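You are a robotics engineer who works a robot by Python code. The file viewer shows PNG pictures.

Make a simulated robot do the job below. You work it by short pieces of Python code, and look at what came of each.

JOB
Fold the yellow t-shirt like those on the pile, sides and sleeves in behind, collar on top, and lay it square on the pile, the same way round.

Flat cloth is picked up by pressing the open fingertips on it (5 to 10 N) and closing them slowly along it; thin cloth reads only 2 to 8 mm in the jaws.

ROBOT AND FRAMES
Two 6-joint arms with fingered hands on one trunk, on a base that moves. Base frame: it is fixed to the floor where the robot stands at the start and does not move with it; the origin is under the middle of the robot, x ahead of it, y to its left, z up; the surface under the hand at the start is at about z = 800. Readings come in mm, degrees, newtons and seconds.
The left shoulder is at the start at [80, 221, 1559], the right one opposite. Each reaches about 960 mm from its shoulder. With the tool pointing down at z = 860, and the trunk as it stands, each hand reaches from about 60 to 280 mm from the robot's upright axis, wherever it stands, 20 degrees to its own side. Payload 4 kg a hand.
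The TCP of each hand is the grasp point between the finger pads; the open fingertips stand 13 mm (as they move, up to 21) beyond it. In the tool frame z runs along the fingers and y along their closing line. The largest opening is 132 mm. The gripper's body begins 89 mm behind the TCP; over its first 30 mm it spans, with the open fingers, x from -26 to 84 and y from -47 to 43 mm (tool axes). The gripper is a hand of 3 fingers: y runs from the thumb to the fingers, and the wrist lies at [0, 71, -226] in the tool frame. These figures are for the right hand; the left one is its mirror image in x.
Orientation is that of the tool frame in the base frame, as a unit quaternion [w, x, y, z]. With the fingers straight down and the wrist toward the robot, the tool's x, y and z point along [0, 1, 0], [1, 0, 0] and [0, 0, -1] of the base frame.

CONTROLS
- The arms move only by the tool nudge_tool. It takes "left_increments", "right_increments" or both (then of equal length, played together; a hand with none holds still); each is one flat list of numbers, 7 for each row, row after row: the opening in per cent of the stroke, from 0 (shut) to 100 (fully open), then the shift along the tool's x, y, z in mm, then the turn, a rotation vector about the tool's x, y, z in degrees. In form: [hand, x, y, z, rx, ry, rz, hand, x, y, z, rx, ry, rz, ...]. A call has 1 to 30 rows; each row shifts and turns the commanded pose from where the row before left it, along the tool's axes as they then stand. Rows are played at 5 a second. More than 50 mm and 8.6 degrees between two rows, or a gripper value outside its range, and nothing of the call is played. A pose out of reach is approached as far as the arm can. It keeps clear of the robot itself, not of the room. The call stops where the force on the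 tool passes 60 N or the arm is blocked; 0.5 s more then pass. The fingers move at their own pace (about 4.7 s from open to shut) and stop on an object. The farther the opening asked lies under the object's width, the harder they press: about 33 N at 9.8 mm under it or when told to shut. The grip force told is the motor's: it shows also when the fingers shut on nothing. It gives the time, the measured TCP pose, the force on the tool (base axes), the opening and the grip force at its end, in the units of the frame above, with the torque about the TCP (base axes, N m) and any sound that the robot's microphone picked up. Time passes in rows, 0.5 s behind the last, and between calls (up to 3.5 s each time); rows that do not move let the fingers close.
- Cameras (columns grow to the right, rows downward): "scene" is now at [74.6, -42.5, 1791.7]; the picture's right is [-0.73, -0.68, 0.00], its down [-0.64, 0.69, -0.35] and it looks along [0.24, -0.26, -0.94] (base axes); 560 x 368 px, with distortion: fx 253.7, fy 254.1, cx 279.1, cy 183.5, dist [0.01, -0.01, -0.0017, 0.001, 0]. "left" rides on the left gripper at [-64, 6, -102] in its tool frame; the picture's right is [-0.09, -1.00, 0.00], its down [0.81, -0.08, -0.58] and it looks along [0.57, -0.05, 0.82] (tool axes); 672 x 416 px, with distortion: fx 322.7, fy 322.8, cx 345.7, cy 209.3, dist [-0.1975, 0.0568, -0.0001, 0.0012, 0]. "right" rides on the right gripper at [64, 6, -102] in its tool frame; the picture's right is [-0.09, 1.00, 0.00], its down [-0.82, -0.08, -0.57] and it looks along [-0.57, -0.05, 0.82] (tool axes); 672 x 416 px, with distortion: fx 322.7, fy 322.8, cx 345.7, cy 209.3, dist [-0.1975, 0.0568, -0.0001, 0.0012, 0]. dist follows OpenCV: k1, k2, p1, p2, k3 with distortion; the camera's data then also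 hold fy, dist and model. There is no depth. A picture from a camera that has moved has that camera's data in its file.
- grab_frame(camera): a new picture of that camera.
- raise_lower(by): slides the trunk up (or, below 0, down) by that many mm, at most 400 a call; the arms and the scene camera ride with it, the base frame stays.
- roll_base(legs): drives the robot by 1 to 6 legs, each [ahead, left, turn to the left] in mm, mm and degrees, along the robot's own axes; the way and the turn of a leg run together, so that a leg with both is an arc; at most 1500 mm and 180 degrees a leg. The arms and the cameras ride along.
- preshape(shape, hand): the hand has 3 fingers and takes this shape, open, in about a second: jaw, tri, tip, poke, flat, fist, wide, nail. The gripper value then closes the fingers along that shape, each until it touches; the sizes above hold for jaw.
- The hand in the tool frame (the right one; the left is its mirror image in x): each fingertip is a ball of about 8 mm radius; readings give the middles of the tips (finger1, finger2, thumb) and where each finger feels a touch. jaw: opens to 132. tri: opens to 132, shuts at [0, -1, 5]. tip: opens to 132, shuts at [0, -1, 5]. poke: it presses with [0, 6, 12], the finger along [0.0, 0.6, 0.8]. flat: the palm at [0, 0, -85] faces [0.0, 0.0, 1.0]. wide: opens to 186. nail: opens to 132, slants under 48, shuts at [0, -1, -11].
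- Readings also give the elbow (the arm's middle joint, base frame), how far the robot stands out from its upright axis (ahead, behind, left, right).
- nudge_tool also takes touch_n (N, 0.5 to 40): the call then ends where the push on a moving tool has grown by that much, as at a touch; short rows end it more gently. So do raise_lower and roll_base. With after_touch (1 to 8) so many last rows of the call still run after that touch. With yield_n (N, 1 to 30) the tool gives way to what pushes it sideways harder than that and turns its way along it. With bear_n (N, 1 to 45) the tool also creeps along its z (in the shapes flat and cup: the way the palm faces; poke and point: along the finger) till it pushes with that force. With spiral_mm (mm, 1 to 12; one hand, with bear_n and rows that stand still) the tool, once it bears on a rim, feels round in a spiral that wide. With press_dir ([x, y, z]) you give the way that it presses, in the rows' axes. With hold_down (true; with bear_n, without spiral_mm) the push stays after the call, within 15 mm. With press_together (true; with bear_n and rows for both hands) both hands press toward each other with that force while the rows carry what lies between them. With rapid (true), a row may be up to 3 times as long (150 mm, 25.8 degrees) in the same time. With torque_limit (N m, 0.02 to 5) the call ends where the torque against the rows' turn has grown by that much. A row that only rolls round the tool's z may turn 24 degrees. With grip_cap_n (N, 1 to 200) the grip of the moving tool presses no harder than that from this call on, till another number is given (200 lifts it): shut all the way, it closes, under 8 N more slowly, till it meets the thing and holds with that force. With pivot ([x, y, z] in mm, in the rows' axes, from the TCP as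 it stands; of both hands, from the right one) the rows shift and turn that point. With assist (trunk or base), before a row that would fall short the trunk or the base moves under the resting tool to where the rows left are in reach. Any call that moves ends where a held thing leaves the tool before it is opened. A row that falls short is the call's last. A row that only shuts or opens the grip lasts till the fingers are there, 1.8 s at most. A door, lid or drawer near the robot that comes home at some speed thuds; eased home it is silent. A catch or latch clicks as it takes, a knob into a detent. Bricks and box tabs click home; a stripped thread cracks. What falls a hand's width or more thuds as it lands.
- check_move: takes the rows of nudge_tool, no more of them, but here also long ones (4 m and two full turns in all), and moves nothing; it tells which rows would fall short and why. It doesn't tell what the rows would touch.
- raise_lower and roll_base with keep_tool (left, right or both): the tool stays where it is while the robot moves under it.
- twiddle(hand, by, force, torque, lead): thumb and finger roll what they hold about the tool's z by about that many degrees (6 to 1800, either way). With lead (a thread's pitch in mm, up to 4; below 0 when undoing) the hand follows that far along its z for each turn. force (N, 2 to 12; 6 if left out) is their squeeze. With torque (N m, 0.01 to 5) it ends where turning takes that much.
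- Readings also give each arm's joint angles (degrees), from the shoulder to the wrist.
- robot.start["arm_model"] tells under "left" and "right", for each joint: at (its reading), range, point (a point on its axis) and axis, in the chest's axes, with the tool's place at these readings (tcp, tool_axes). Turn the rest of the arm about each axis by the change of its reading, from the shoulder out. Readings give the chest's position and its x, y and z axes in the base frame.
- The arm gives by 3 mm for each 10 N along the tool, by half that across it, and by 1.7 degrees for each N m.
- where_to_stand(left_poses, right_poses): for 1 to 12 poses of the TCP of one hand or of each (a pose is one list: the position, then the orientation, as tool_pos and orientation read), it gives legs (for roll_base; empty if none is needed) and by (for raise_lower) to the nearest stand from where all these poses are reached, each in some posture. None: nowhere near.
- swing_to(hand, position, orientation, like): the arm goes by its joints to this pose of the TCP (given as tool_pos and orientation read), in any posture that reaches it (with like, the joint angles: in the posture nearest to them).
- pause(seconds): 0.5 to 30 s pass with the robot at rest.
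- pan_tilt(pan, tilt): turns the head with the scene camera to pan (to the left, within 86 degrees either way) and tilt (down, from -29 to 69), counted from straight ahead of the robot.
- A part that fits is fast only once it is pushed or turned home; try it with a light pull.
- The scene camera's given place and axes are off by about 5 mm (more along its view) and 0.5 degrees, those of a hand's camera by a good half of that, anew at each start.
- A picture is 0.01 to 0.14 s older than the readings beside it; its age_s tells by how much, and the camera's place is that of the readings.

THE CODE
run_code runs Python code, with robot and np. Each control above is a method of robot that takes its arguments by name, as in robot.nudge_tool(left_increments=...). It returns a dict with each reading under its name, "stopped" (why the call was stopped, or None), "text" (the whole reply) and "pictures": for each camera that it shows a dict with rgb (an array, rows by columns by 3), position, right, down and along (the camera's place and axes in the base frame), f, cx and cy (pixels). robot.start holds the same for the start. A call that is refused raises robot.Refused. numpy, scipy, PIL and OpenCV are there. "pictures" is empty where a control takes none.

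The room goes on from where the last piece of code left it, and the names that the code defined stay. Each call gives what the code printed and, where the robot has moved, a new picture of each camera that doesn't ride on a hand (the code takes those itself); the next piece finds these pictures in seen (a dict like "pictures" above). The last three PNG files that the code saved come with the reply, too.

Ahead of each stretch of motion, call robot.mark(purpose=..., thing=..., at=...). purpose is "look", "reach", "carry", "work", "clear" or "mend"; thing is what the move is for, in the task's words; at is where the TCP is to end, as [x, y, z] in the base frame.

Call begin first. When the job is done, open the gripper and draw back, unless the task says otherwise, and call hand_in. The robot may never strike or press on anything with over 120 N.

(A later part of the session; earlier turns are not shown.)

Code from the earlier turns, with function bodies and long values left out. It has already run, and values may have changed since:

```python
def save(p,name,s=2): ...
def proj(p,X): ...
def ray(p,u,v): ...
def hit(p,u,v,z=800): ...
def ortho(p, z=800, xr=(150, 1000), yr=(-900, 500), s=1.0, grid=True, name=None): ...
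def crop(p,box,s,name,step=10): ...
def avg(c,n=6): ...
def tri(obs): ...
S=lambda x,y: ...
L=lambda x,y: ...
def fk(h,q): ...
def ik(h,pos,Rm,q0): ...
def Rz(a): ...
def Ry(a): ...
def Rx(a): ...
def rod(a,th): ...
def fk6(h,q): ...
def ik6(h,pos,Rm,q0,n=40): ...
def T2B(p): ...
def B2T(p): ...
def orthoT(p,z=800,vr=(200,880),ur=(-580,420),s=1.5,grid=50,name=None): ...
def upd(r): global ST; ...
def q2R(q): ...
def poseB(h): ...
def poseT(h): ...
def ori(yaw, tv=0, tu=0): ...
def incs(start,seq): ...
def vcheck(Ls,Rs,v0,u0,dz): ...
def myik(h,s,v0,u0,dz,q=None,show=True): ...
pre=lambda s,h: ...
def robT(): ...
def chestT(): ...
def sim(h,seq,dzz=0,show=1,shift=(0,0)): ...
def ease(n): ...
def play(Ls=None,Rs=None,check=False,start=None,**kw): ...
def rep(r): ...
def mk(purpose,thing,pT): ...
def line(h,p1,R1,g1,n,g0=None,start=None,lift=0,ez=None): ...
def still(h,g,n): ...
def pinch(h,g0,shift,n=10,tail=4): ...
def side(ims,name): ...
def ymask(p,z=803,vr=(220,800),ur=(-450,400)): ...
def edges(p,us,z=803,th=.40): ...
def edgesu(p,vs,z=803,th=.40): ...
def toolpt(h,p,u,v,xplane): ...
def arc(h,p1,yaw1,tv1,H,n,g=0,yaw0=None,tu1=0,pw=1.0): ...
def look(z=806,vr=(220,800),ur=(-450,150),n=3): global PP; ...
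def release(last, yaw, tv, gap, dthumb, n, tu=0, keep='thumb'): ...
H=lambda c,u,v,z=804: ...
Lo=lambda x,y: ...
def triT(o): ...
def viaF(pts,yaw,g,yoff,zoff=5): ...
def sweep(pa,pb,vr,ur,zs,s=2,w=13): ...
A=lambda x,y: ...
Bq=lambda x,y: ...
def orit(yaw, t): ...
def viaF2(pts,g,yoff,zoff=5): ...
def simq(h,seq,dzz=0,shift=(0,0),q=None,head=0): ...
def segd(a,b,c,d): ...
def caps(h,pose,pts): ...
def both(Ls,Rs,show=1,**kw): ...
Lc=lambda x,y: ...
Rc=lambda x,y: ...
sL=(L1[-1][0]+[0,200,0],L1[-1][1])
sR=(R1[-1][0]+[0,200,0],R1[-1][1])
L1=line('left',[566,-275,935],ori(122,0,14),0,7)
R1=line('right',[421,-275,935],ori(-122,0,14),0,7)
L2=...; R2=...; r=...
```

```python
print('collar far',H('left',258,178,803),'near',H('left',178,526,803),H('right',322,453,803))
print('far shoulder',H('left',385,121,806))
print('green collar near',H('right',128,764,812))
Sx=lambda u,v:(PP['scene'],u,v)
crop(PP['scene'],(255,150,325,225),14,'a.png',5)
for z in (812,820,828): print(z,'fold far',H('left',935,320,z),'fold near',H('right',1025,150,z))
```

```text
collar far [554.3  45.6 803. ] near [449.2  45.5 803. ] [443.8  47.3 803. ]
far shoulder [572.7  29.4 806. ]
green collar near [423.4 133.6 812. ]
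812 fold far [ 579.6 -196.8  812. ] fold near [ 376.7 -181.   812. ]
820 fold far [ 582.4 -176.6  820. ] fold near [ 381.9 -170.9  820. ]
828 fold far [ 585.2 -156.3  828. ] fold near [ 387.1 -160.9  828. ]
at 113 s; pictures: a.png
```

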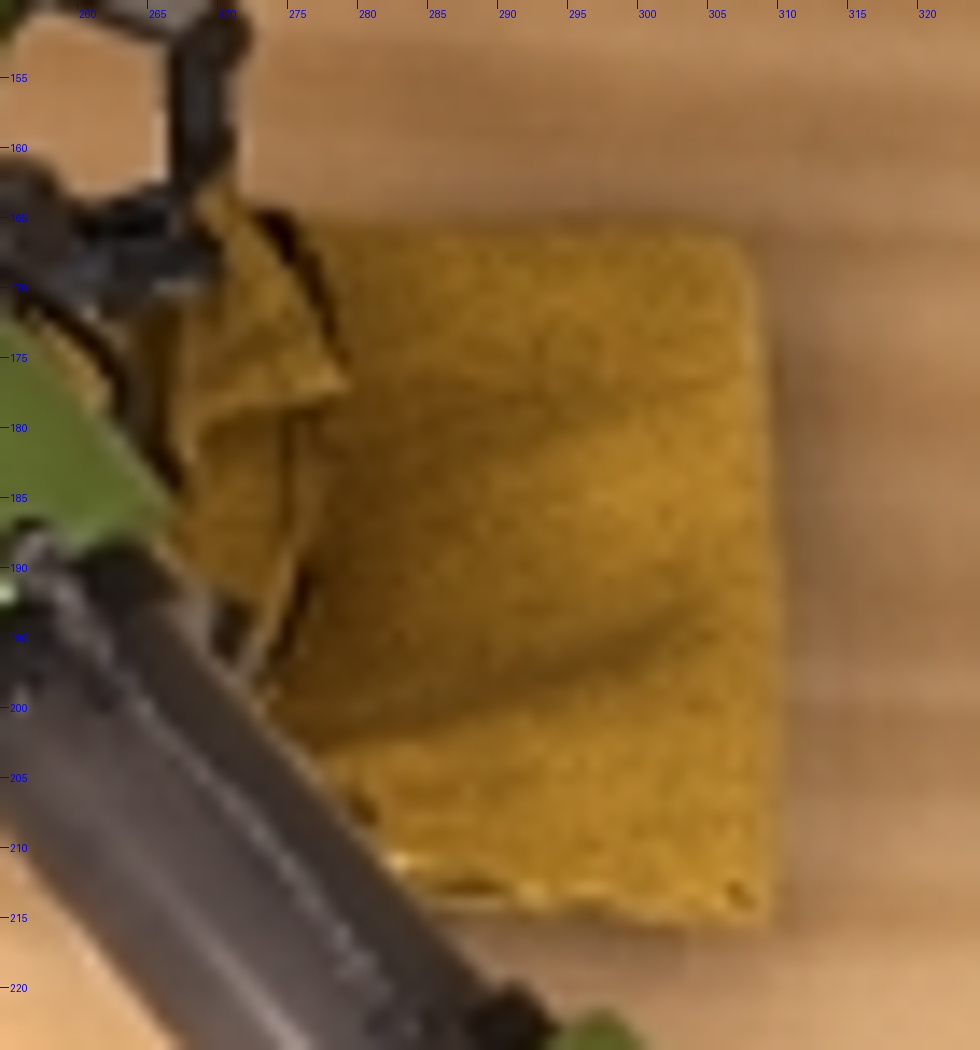

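```python
Ls=line('left',[564,-16,846],ori(120,0,38),0,4); Rs=line('right',[421,-16,846],ori(-116,0,34),0,4)
Ls+=release(Ls[-1],116,0,32,[-3,8,-2],7,tu=8,keep='thumb'); Rs+=release(Rs[-1],-112,0,32,[3,8,-2],7,tu=6,keep='fingers')
w,c=both(Ls,Rs,show=3)
if w<1 and c>5:
    mk("work","yellow t-shirt, lay hem down",Rs[-1][0])
    r=play(Ls,Rs); look(z=825)
```

```text
0 [565. -21. 854.] [  1.  20.  68.  73. -72. 112.] 0 | [-42.  18.  84.  -8. -87. 153.] 0 clear 18 fore2/neck umin -237
3 [564. -16. 846.] [  2.  21.  65.  75. -72. 109.] 0 | [-43.  19.  81.  -9. -86. 154.] 0 clear 16 fore2/neck umin -231
6 [559.  -6. 843.] [ -1.  19.  73.  61. -73. 115.] 0 | [-40.  16.  87.   2. -81. 151.] 0 clear 18 back/cam umin -252
9 [555.   5. 844.] [ -5.  19.  78.  46. -75. 120.] 0 | [-35.  13.  91.  13. -76. 147.] 0 clear 8 back/cam umin -271
10 [553.   8. 845.] [ -6.  19.  80.  42. -76. 121.] 0 | [-34.  12.  92.  18. -75. 145.] 0 clear 5 back/cam umin -276
t 115.2 stopped: None
left [553.4   7.7 844.7] F [ 0.1 -1.   0.6] gap 31.0 grip 0.1 tips [[-11.9, 23.9, 6.4], [11.7, 23.8, 4.4], [0.4, -25.0, 4.1]] q [-5.6, 18.2, 0.0, 81.4, 41.8, -76.7, 121.3]
right [430.4   7.9 845.4] F [-0.6  0.2 -0.2] gap 31.0 grip 0.1 tips [[12.1, 24.3, 5.3], [-12.3, 24.3, 4.7], [-0.6, -24.9, 4.7]] q [-34.4, 12.3, 0.0, 92.7, 17.0, -75.0, 145.8]
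  > left joints allow a turn about the tool's z of: [70.0, -40.0]
  > right joints allow a turn about the tool's z of: [20.0, -80.0]
at 115 s; pictures: scene, a.png, b.png, c.png
```

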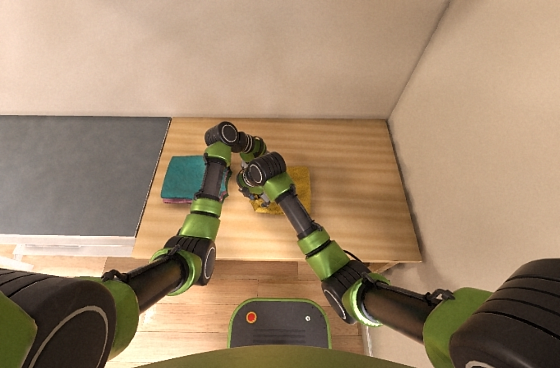

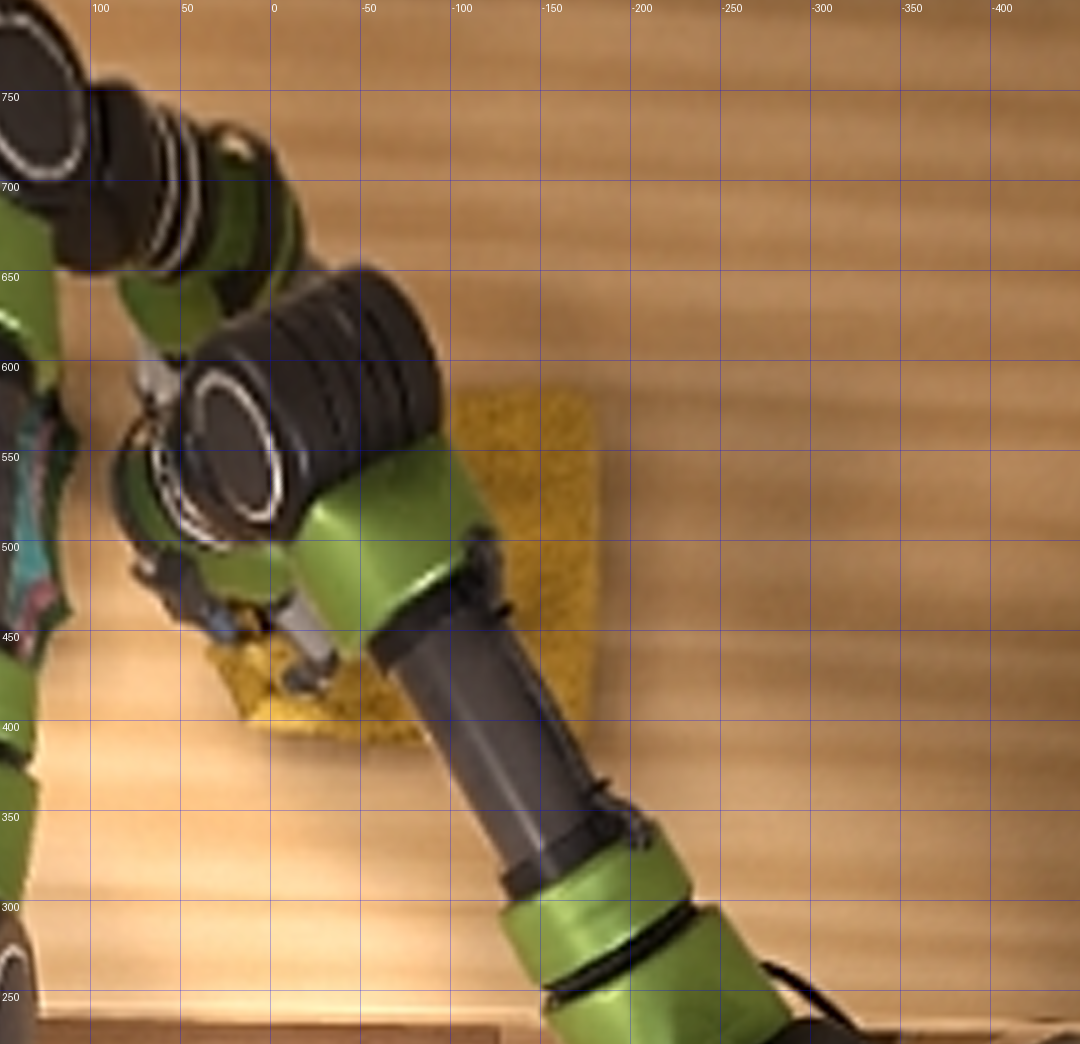

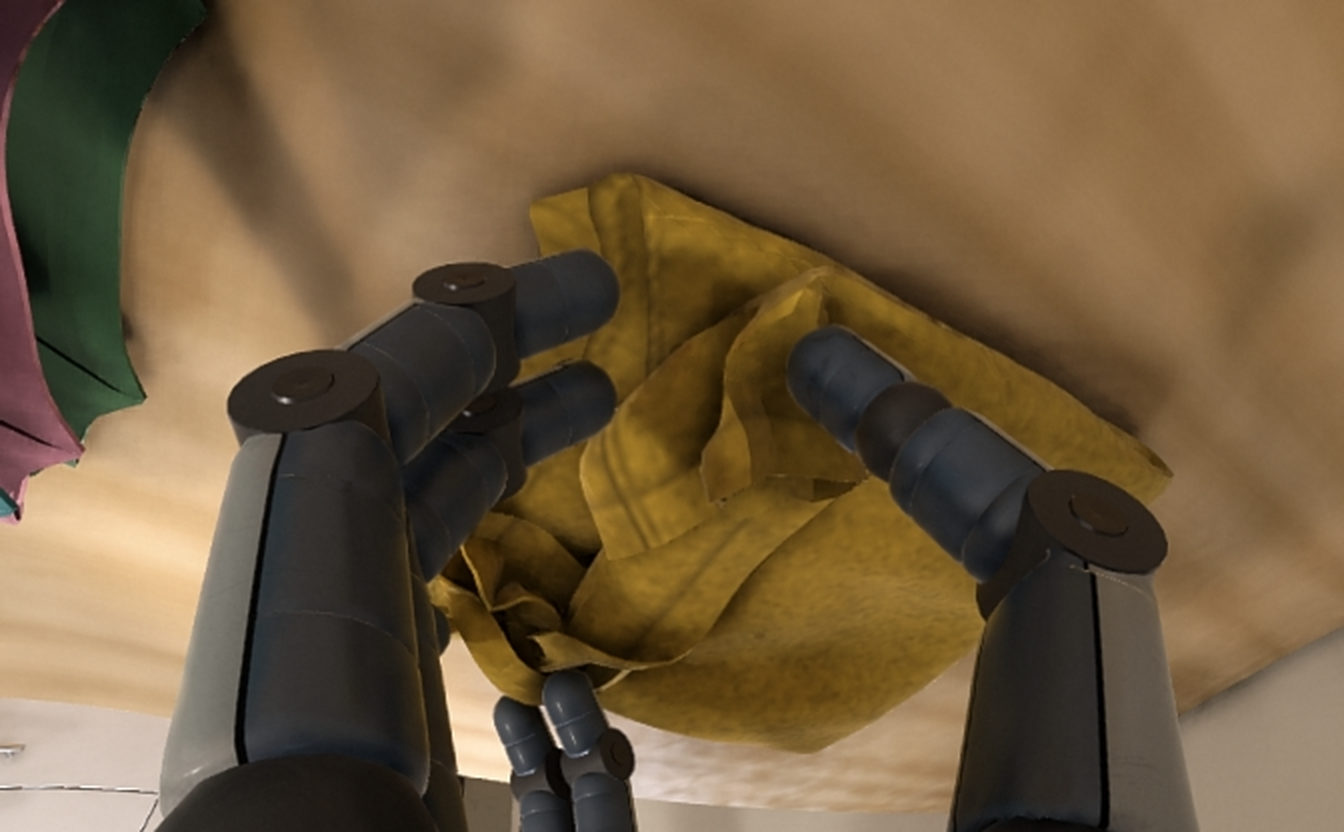

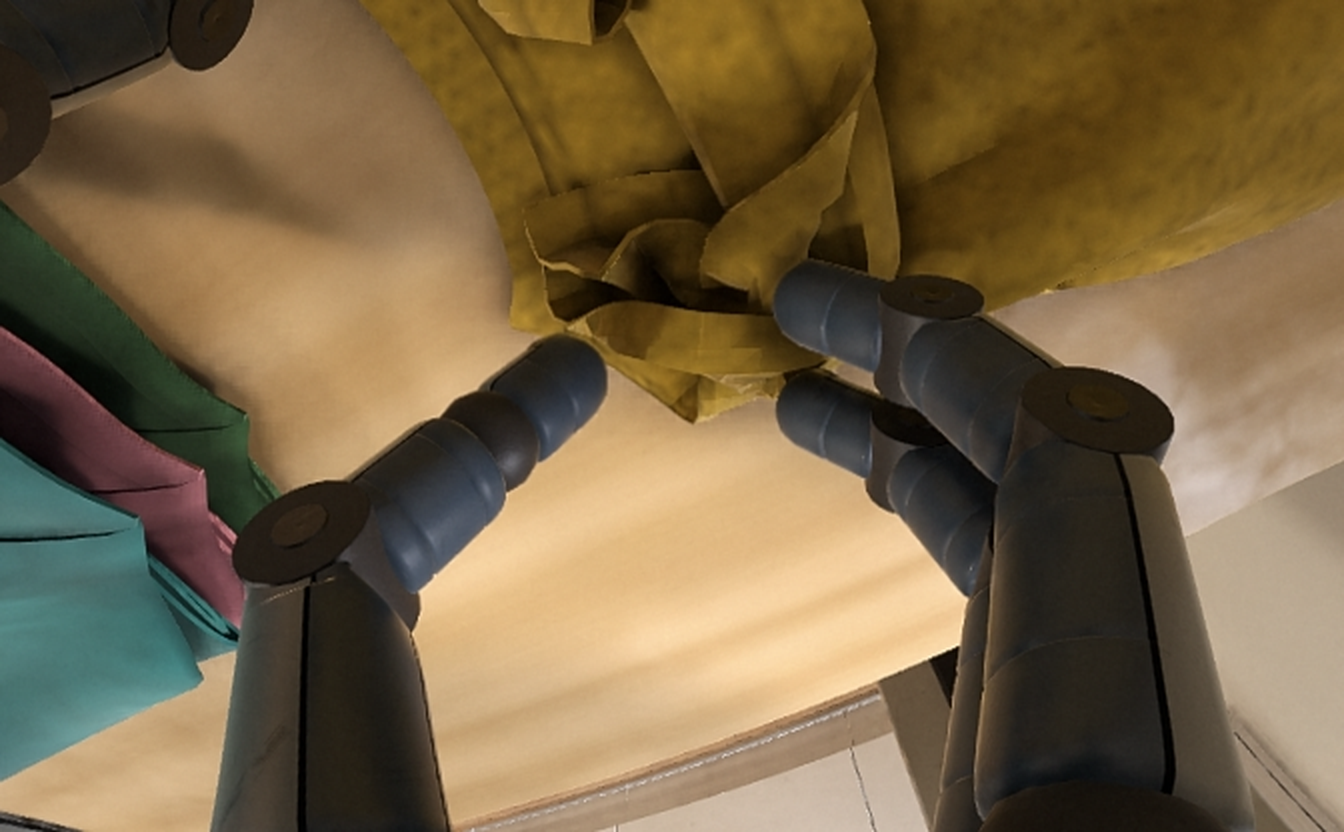

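```python
pl,Rl=poseT('left'); pr,Rr=poseT('right')
Ls=line('left',[553,52,839],ori(118,0,-2),23,7); Rs=line('right',[430,55,840],ori(-114,0,-2),23,7)
Ls+=line('left',[563,20,905],ori(116,0,-2),23,6,start=Ls[-1][:2],ez=0.6); Rs+=line('right',[418,20,905],ori(-113,0,-2),23,6,start=Rs[-1][:2],ez=0.6)
w,c=both(Ls,Rs,show=3)
if w<1 and c>3:
    mk("work","yellow t-shirt, smooth hem",[430,55,840])
    r=play(Ls,Rs); look(z=825)
```

```text
0 [553.  11. 844.] [ -6.  19.  80.  41. -76. 121.] 0 | [-34.  12.  92.  18. -74. 146.] 0 clear 4 back/cam umin -276
1 [553.  17. 844.] [ -6.  19.  80.  40. -77. 121.] 0 | [-34.  13.  91.  19. -73. 146.] 0 clear 4 back/cam umin -276
2 [553.  25. 842.] [ -6.  19.  81.  38. -77. 122.] 0 | [-35.  13.  91.  19. -72. 147.] 0 clear 4 back/cam umin -274
3 [553.  35. 841.] [ -6.  19.  81.  36. -78. 122.] 0 | [-35.  13.  90.  20. -70. 147.] 0 clear 3 back/cam umin -273
4 [553.  43. 840.] [ -5.  19.  81.  34. -78. 122.] 0 | [-35.  13.  89.  21. -68. 147.] 0 clear 3 back/cam umin -272
5 [553.  48. 839.] [ -5.  19.  82.  32. -78. 122.] 0 | [-36.  13.  89.  22. -67. 148.] 0 clear 3 back/cam umin -271
6 [553.  52. 839.] [ -5.  19.  82.  31. -78. 122.] 0 | [-36.  13.  89.  22. -66. 148.] 0 clear 3 back/cam umin -271
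7 [554.  49. 855.] [ -6.  19.  84.  31. -80. 124.] 0 | [-35.  13.  92.  22. -69. 149.] 0 clear 5 back/cam umin -272
9 [558.  36. 883.] [ -7.  21.  86.  31. -84. 126.] 0 | [-34.  12.  97.  22. -74. 149.] 0 clear 9 fore2/neck umin -277
12 [563.  20. 905.] [ -9.  23.  87.  30. -86. 128.] 0 | [-33.  11. 103.  23. -79. 149.] 0 clear 14 fore2/neck umin -284
at 115 s; pictures: none, as the robot has not moved
```

```python
Ls=line('left',[558,52,839],ori(118,0,-2),23,7); Rs=line('right',[428,55,840],ori(-115,0,-2),23,7)
Ls+=line('left',[563,20,905],ori(116,0,-2),23,6,start=Ls[-1][:2],ez=0.6); Rs+=line('right',[418,20,905],ori(-113,0,-2),23,6,start=Rs[-1][:2],ez=0.6)
w,c=both(Ls,Rs,show=3)
if w<1 and c>3:
    mk("work","yellow t-shirt, smooth hem",[428,55,840])
    r=play(Ls,Rs); look(z=825)
```

```text
0 [554.  11. 844.] [ -6.  19.  80.  41. -76. 121.] 0 | [-34.  12.  92.  18. -74. 146.] 0 clear 5 back/cam umin -276
3 [556.  35. 841.] [ -6.  19.  80.  36. -77. 122.] 0 | [-35.  13.  90.  20. -70. 148.] 0 clear 7 back/cam umin -274
6 [558.  52. 839.] [ -5.  19.  80.  32. -78. 122.] 0 | [-36.  13.  89.  21. -66. 149.] 0 clear 8 fore2/neck umin -272
9 [560.  36. 883.] [ -7.  21.  85.  31. -83. 126.] 0 | [-34.  12.  98.  22. -74. 150.] 0 clear 9 fore2/neck umin -278
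12 [563.  20. 905.] [ -9.  23.  87.  30. -86. 128.] 0 | [-33.  11. 103.  23. -79. 149.] 0 clear 14 fore2/neck umin -284
t 118.4 stopped: None
left [563.4  20.4 904.3] F [-0.1 -0.4 -0.4] gap 30.2 grip 0.2 tips [[-12.1, 23.8, 5.6], [12.2, 22.4, 4.8], [0.4, -25.0, 4.1]] q [-8.4, 22.2, 0.0, 87.9, 30.2, -86.1, 128.5]
right [417.5  20.4 904.7] F [ 0.3  0.5 -0.4] gap 30.2 grip 0.1 tips [[12.5, 22.6, 5.8], [-11.3, 23.6, 5.2], [-0.6, -24.9, 4.7]] q [-33.5, 10.5, 0.0, 103.8, 22.3, -78.3, 149.4]
  > left joints allow a turn about the tool's z of: [50.0, -30.0]
  > right joints allow a turn about the tool's z of: [20.0, -70.0]
at 118 s; pictures: scene, a.png, b.png, c.png
```

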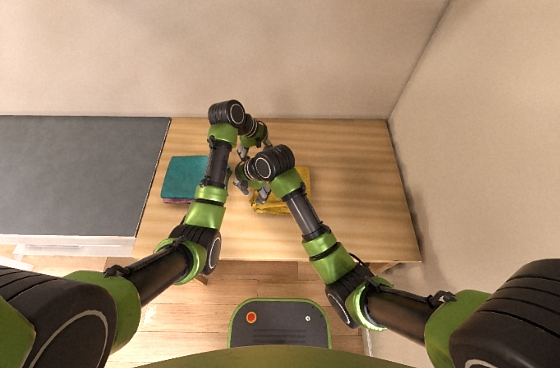

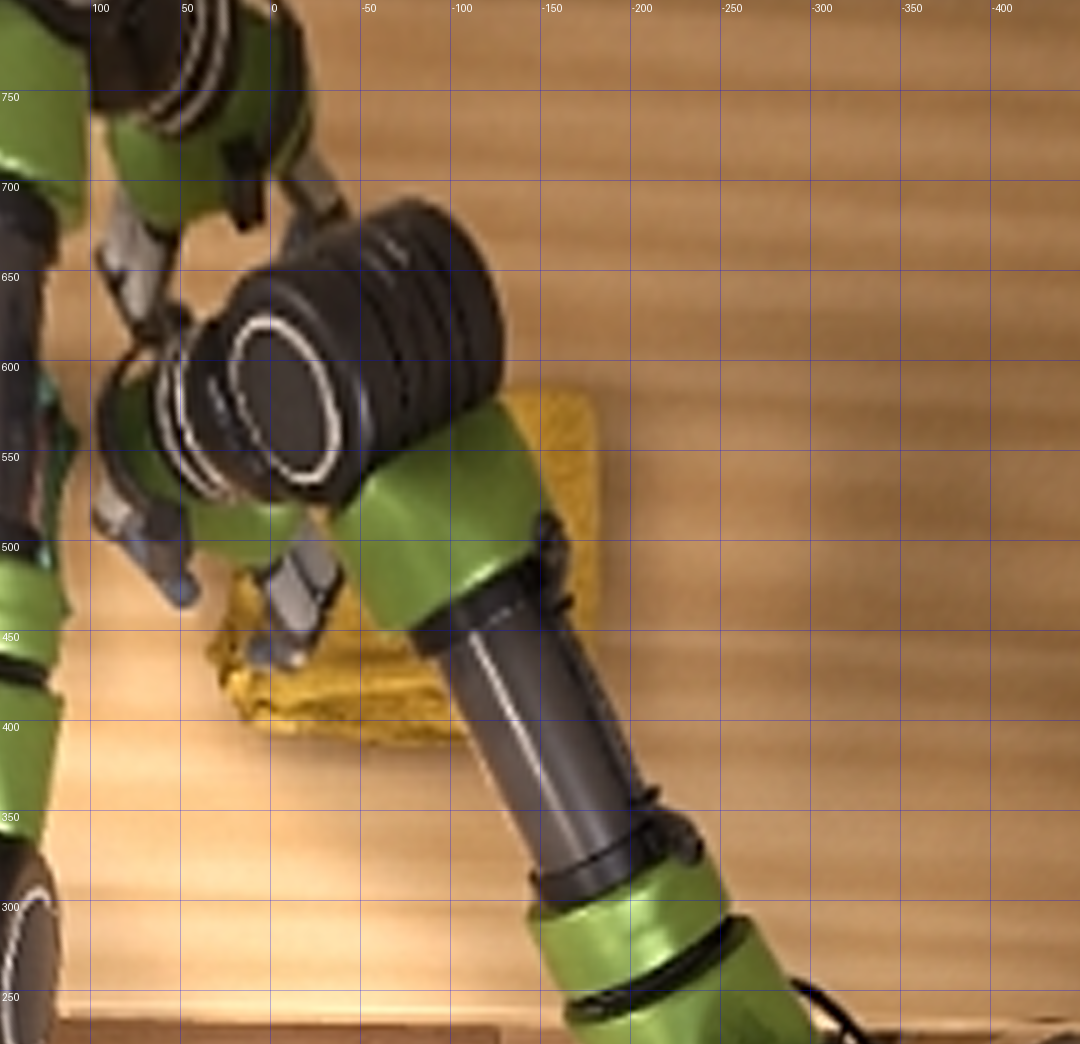

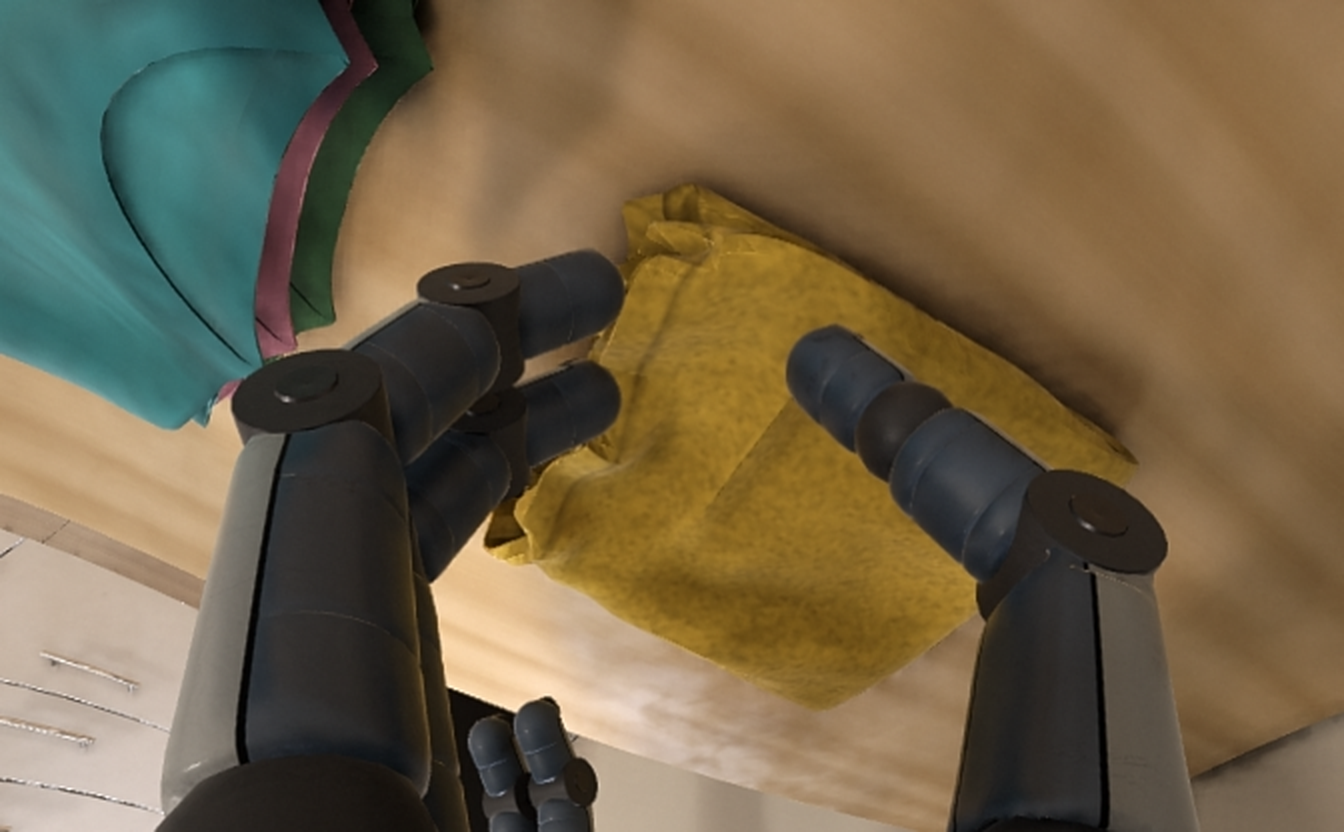

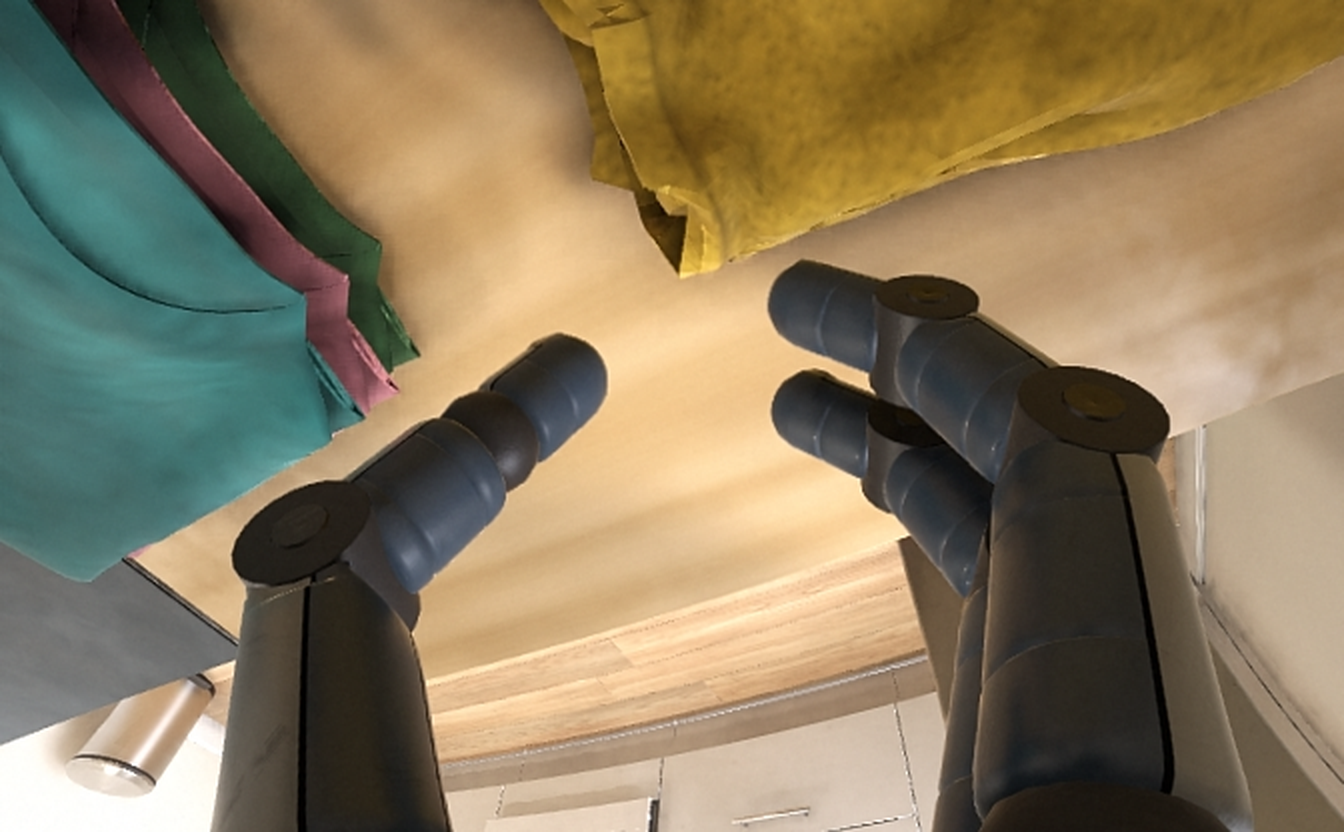

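```python
Pold=PP
Ls=line('left',[556,-178,872],orit(106,-20),24,10,g0=23); Rs=line('right',[410,-178,872],orit(-106,22),24,10,g0=23)
w,c=both(Ls,Rs,show=3)
print(both([([556,-170,821],orit(106,-20),24)],[([410,-170,821],orit(-106,22),24)]))
if w<1 and c>3:
    mk("reach","yellow t-shirt, fold edge",[410,-170,821])
    r=play(Ls,Rs); look(z=825)
```

```text
0 [563.  10. 903.] [-10.  23.  85.  29. -85. 129.] 0 | [-31.   9. 105.  24. -78. 147.] 0 clear 17 fore2/body umin -292
3 [561. -50. 893.] [-18.  28.  78.  23. -84. 132.] 0 | [-21.   2. 110.  35. -77. 136.] 0 clear 29 back/cam umin -324
6 [ 558. -133.  879.] [-28.  37.  60.  16. -80. 135.] 0 | [ -4.  -4. 111.  52. -82. 117.] 0 clear 35 back/cam umin -342
9 [ 556. -178.  872.] [-33.  45.  44.  14. -75. 136.] 0 | [  6.  -5. 109.  60. -87. 107.] 0 clear 37 back/cam umin -384
0 [ 556 -170  821] [-32.  48.  31.  15. -64. 133.] 0 | [  4.  -6. 101.  61. -82. 101.] 0 clear 37 back/cam umin -376
(np.float64(0.017807916881811273), np.float64(37.093020179959154))
t 121.9 stopped: None
left [ 555.3 -177.6  873. ] F [ 0.8  1.3 -0.3] gap 30.2 grip 0.0 tips [[-12.1, 23.8, 5.6], [12.2, 22.4, 4.8], [0.4, -25.0, 4.1]] q [-32.3, 43.4, 0.0, 48.3, 13.9, -76.8, 136.5]
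right [ 409.7 -178.3  871. ] F [-0.3 -0.8  0.5] gap 31.0 grip 0.1 tips [[11.7, 23.5, 4.7], [-12.1, 24.4, 5.2], [-0.6, -24.9, 4.7]] q [5.1, -5.5, 0.0, 109.7, 60.3, -87.3, 107.7]
  > left joints allow a turn about the tool's z of: [30.0, -30.0]
  > right joints allow a turn about the tool's z of: [60.0, -40.0]
at 122 s; pictures: scene, a.png, b.png, c.png
```

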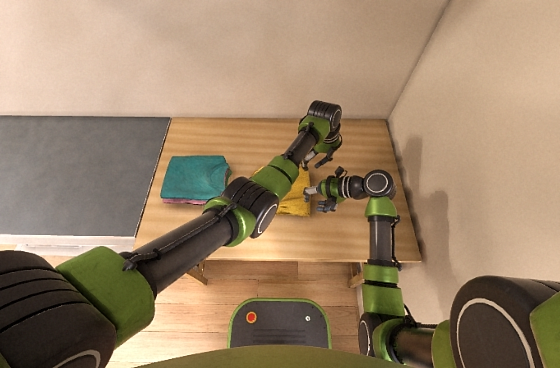

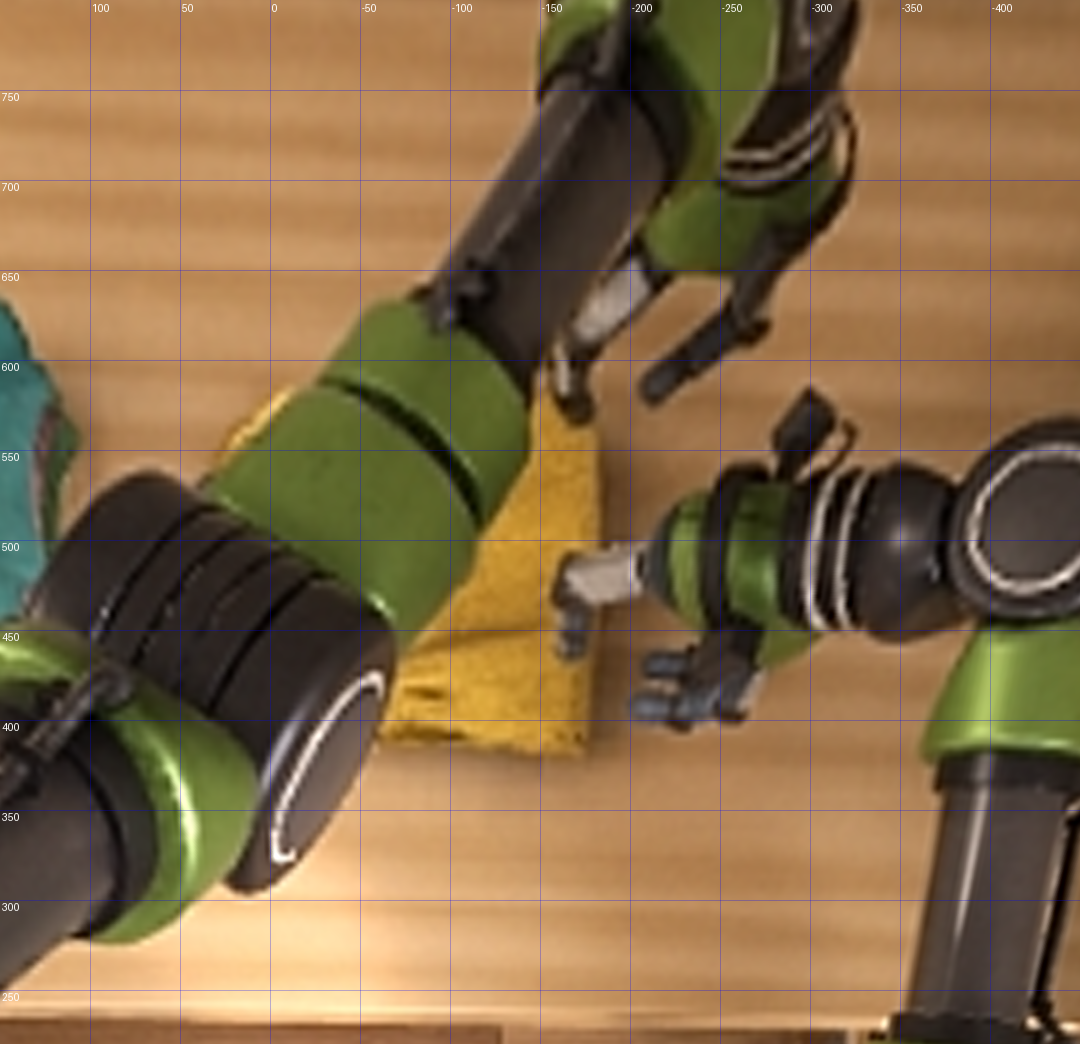

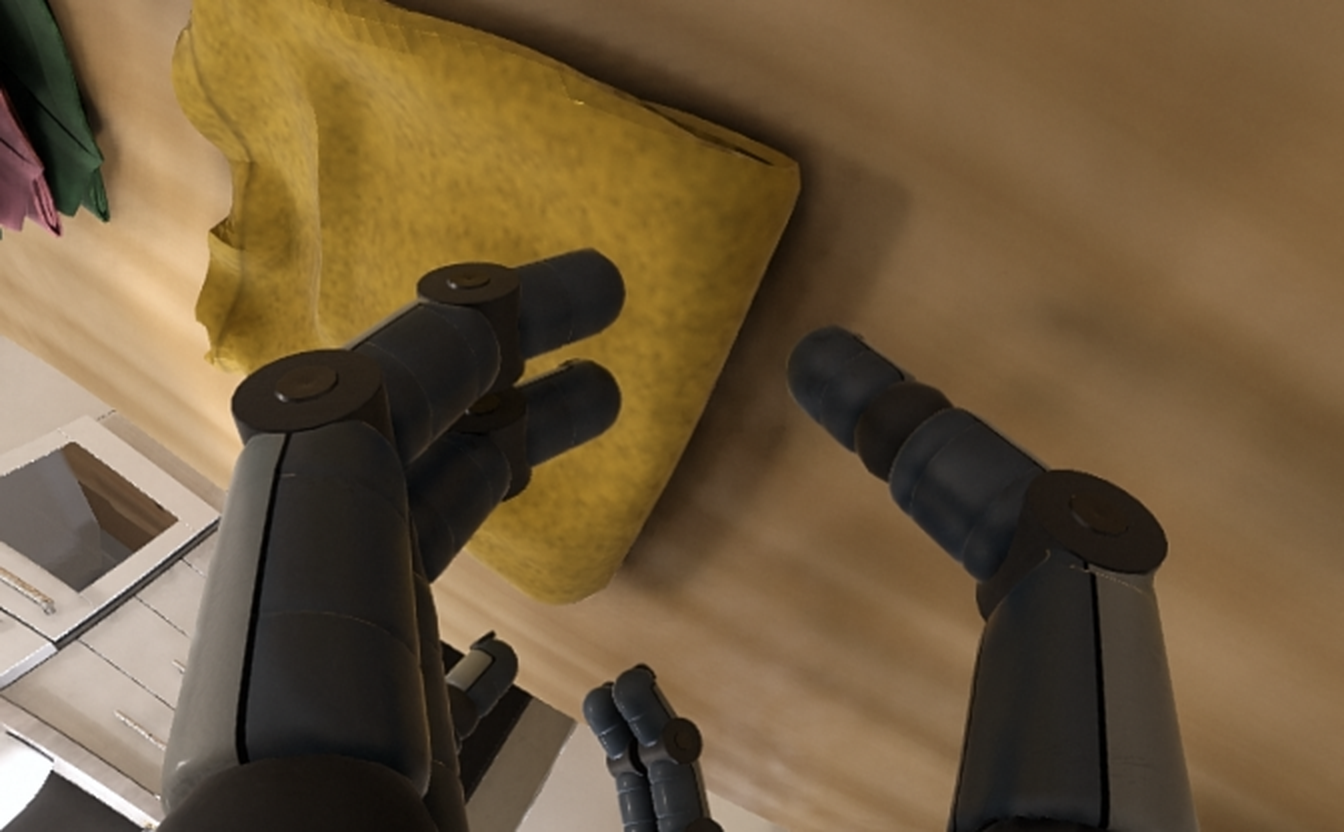

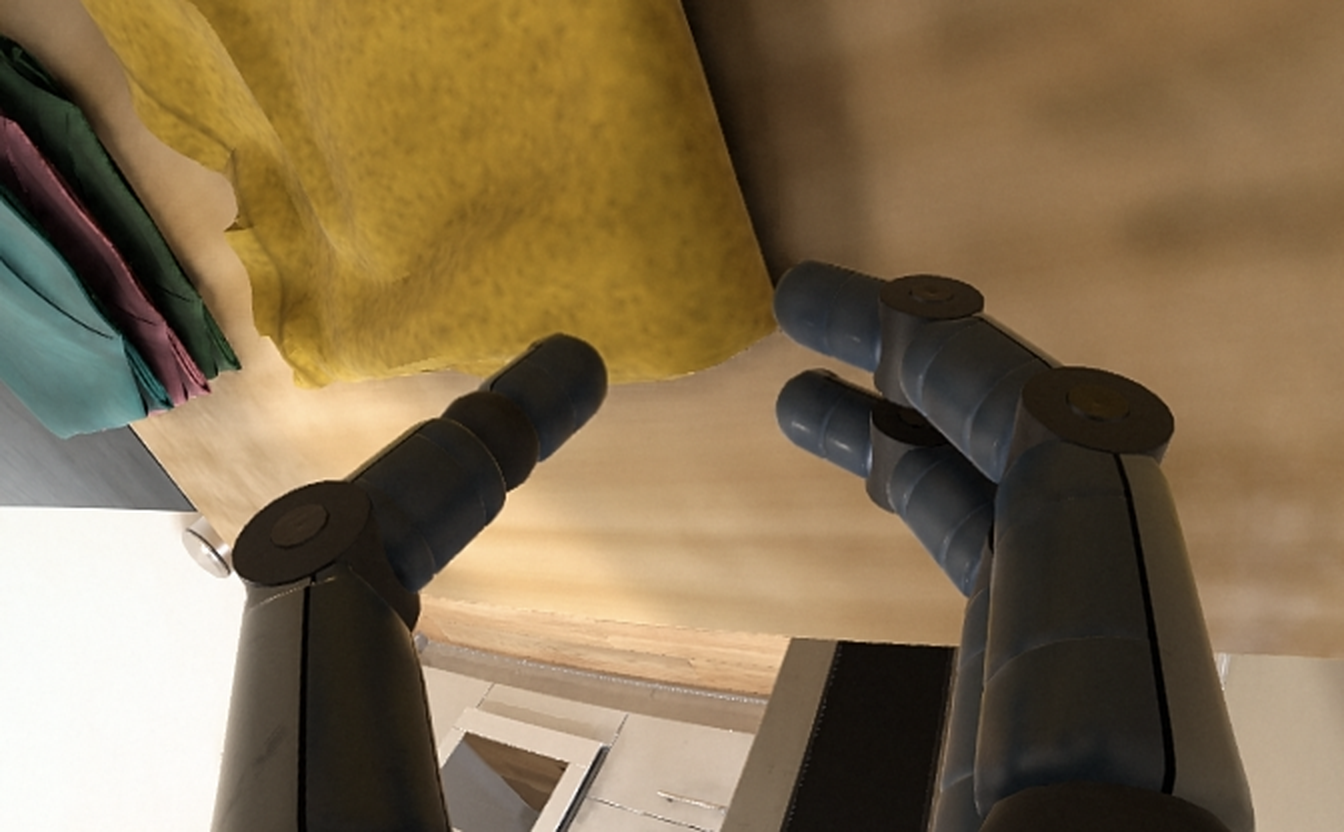

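```python
import inspect
look()
print(poseT('left'),poseT('right'),robT())
```

```text
(array([ 555.33051705, -177.56473984,  873.        ]), array([[-0.96257228, -0.25377262, -0.09515282],
       [-0.27099252,  0.90663348,  0.32338645],
       [ 0.0042021 ,  0.33706853, -0.94147074]])) (array([ 409.7012029 , -178.32819279,  871.        ]), array([[ 0.96148209, -0.25637808,  0.09910835],
       [-0.2748273 , -0.89050204,  0.36259629],
       [-0.00470555, -0.37586752, -0.92666146]])) (np.float64(-56.98993621710652), np.float64(-67.47590066068129), 0.29999999999999893)
at 122 s; pictures: a.png, b.png, c.png
```

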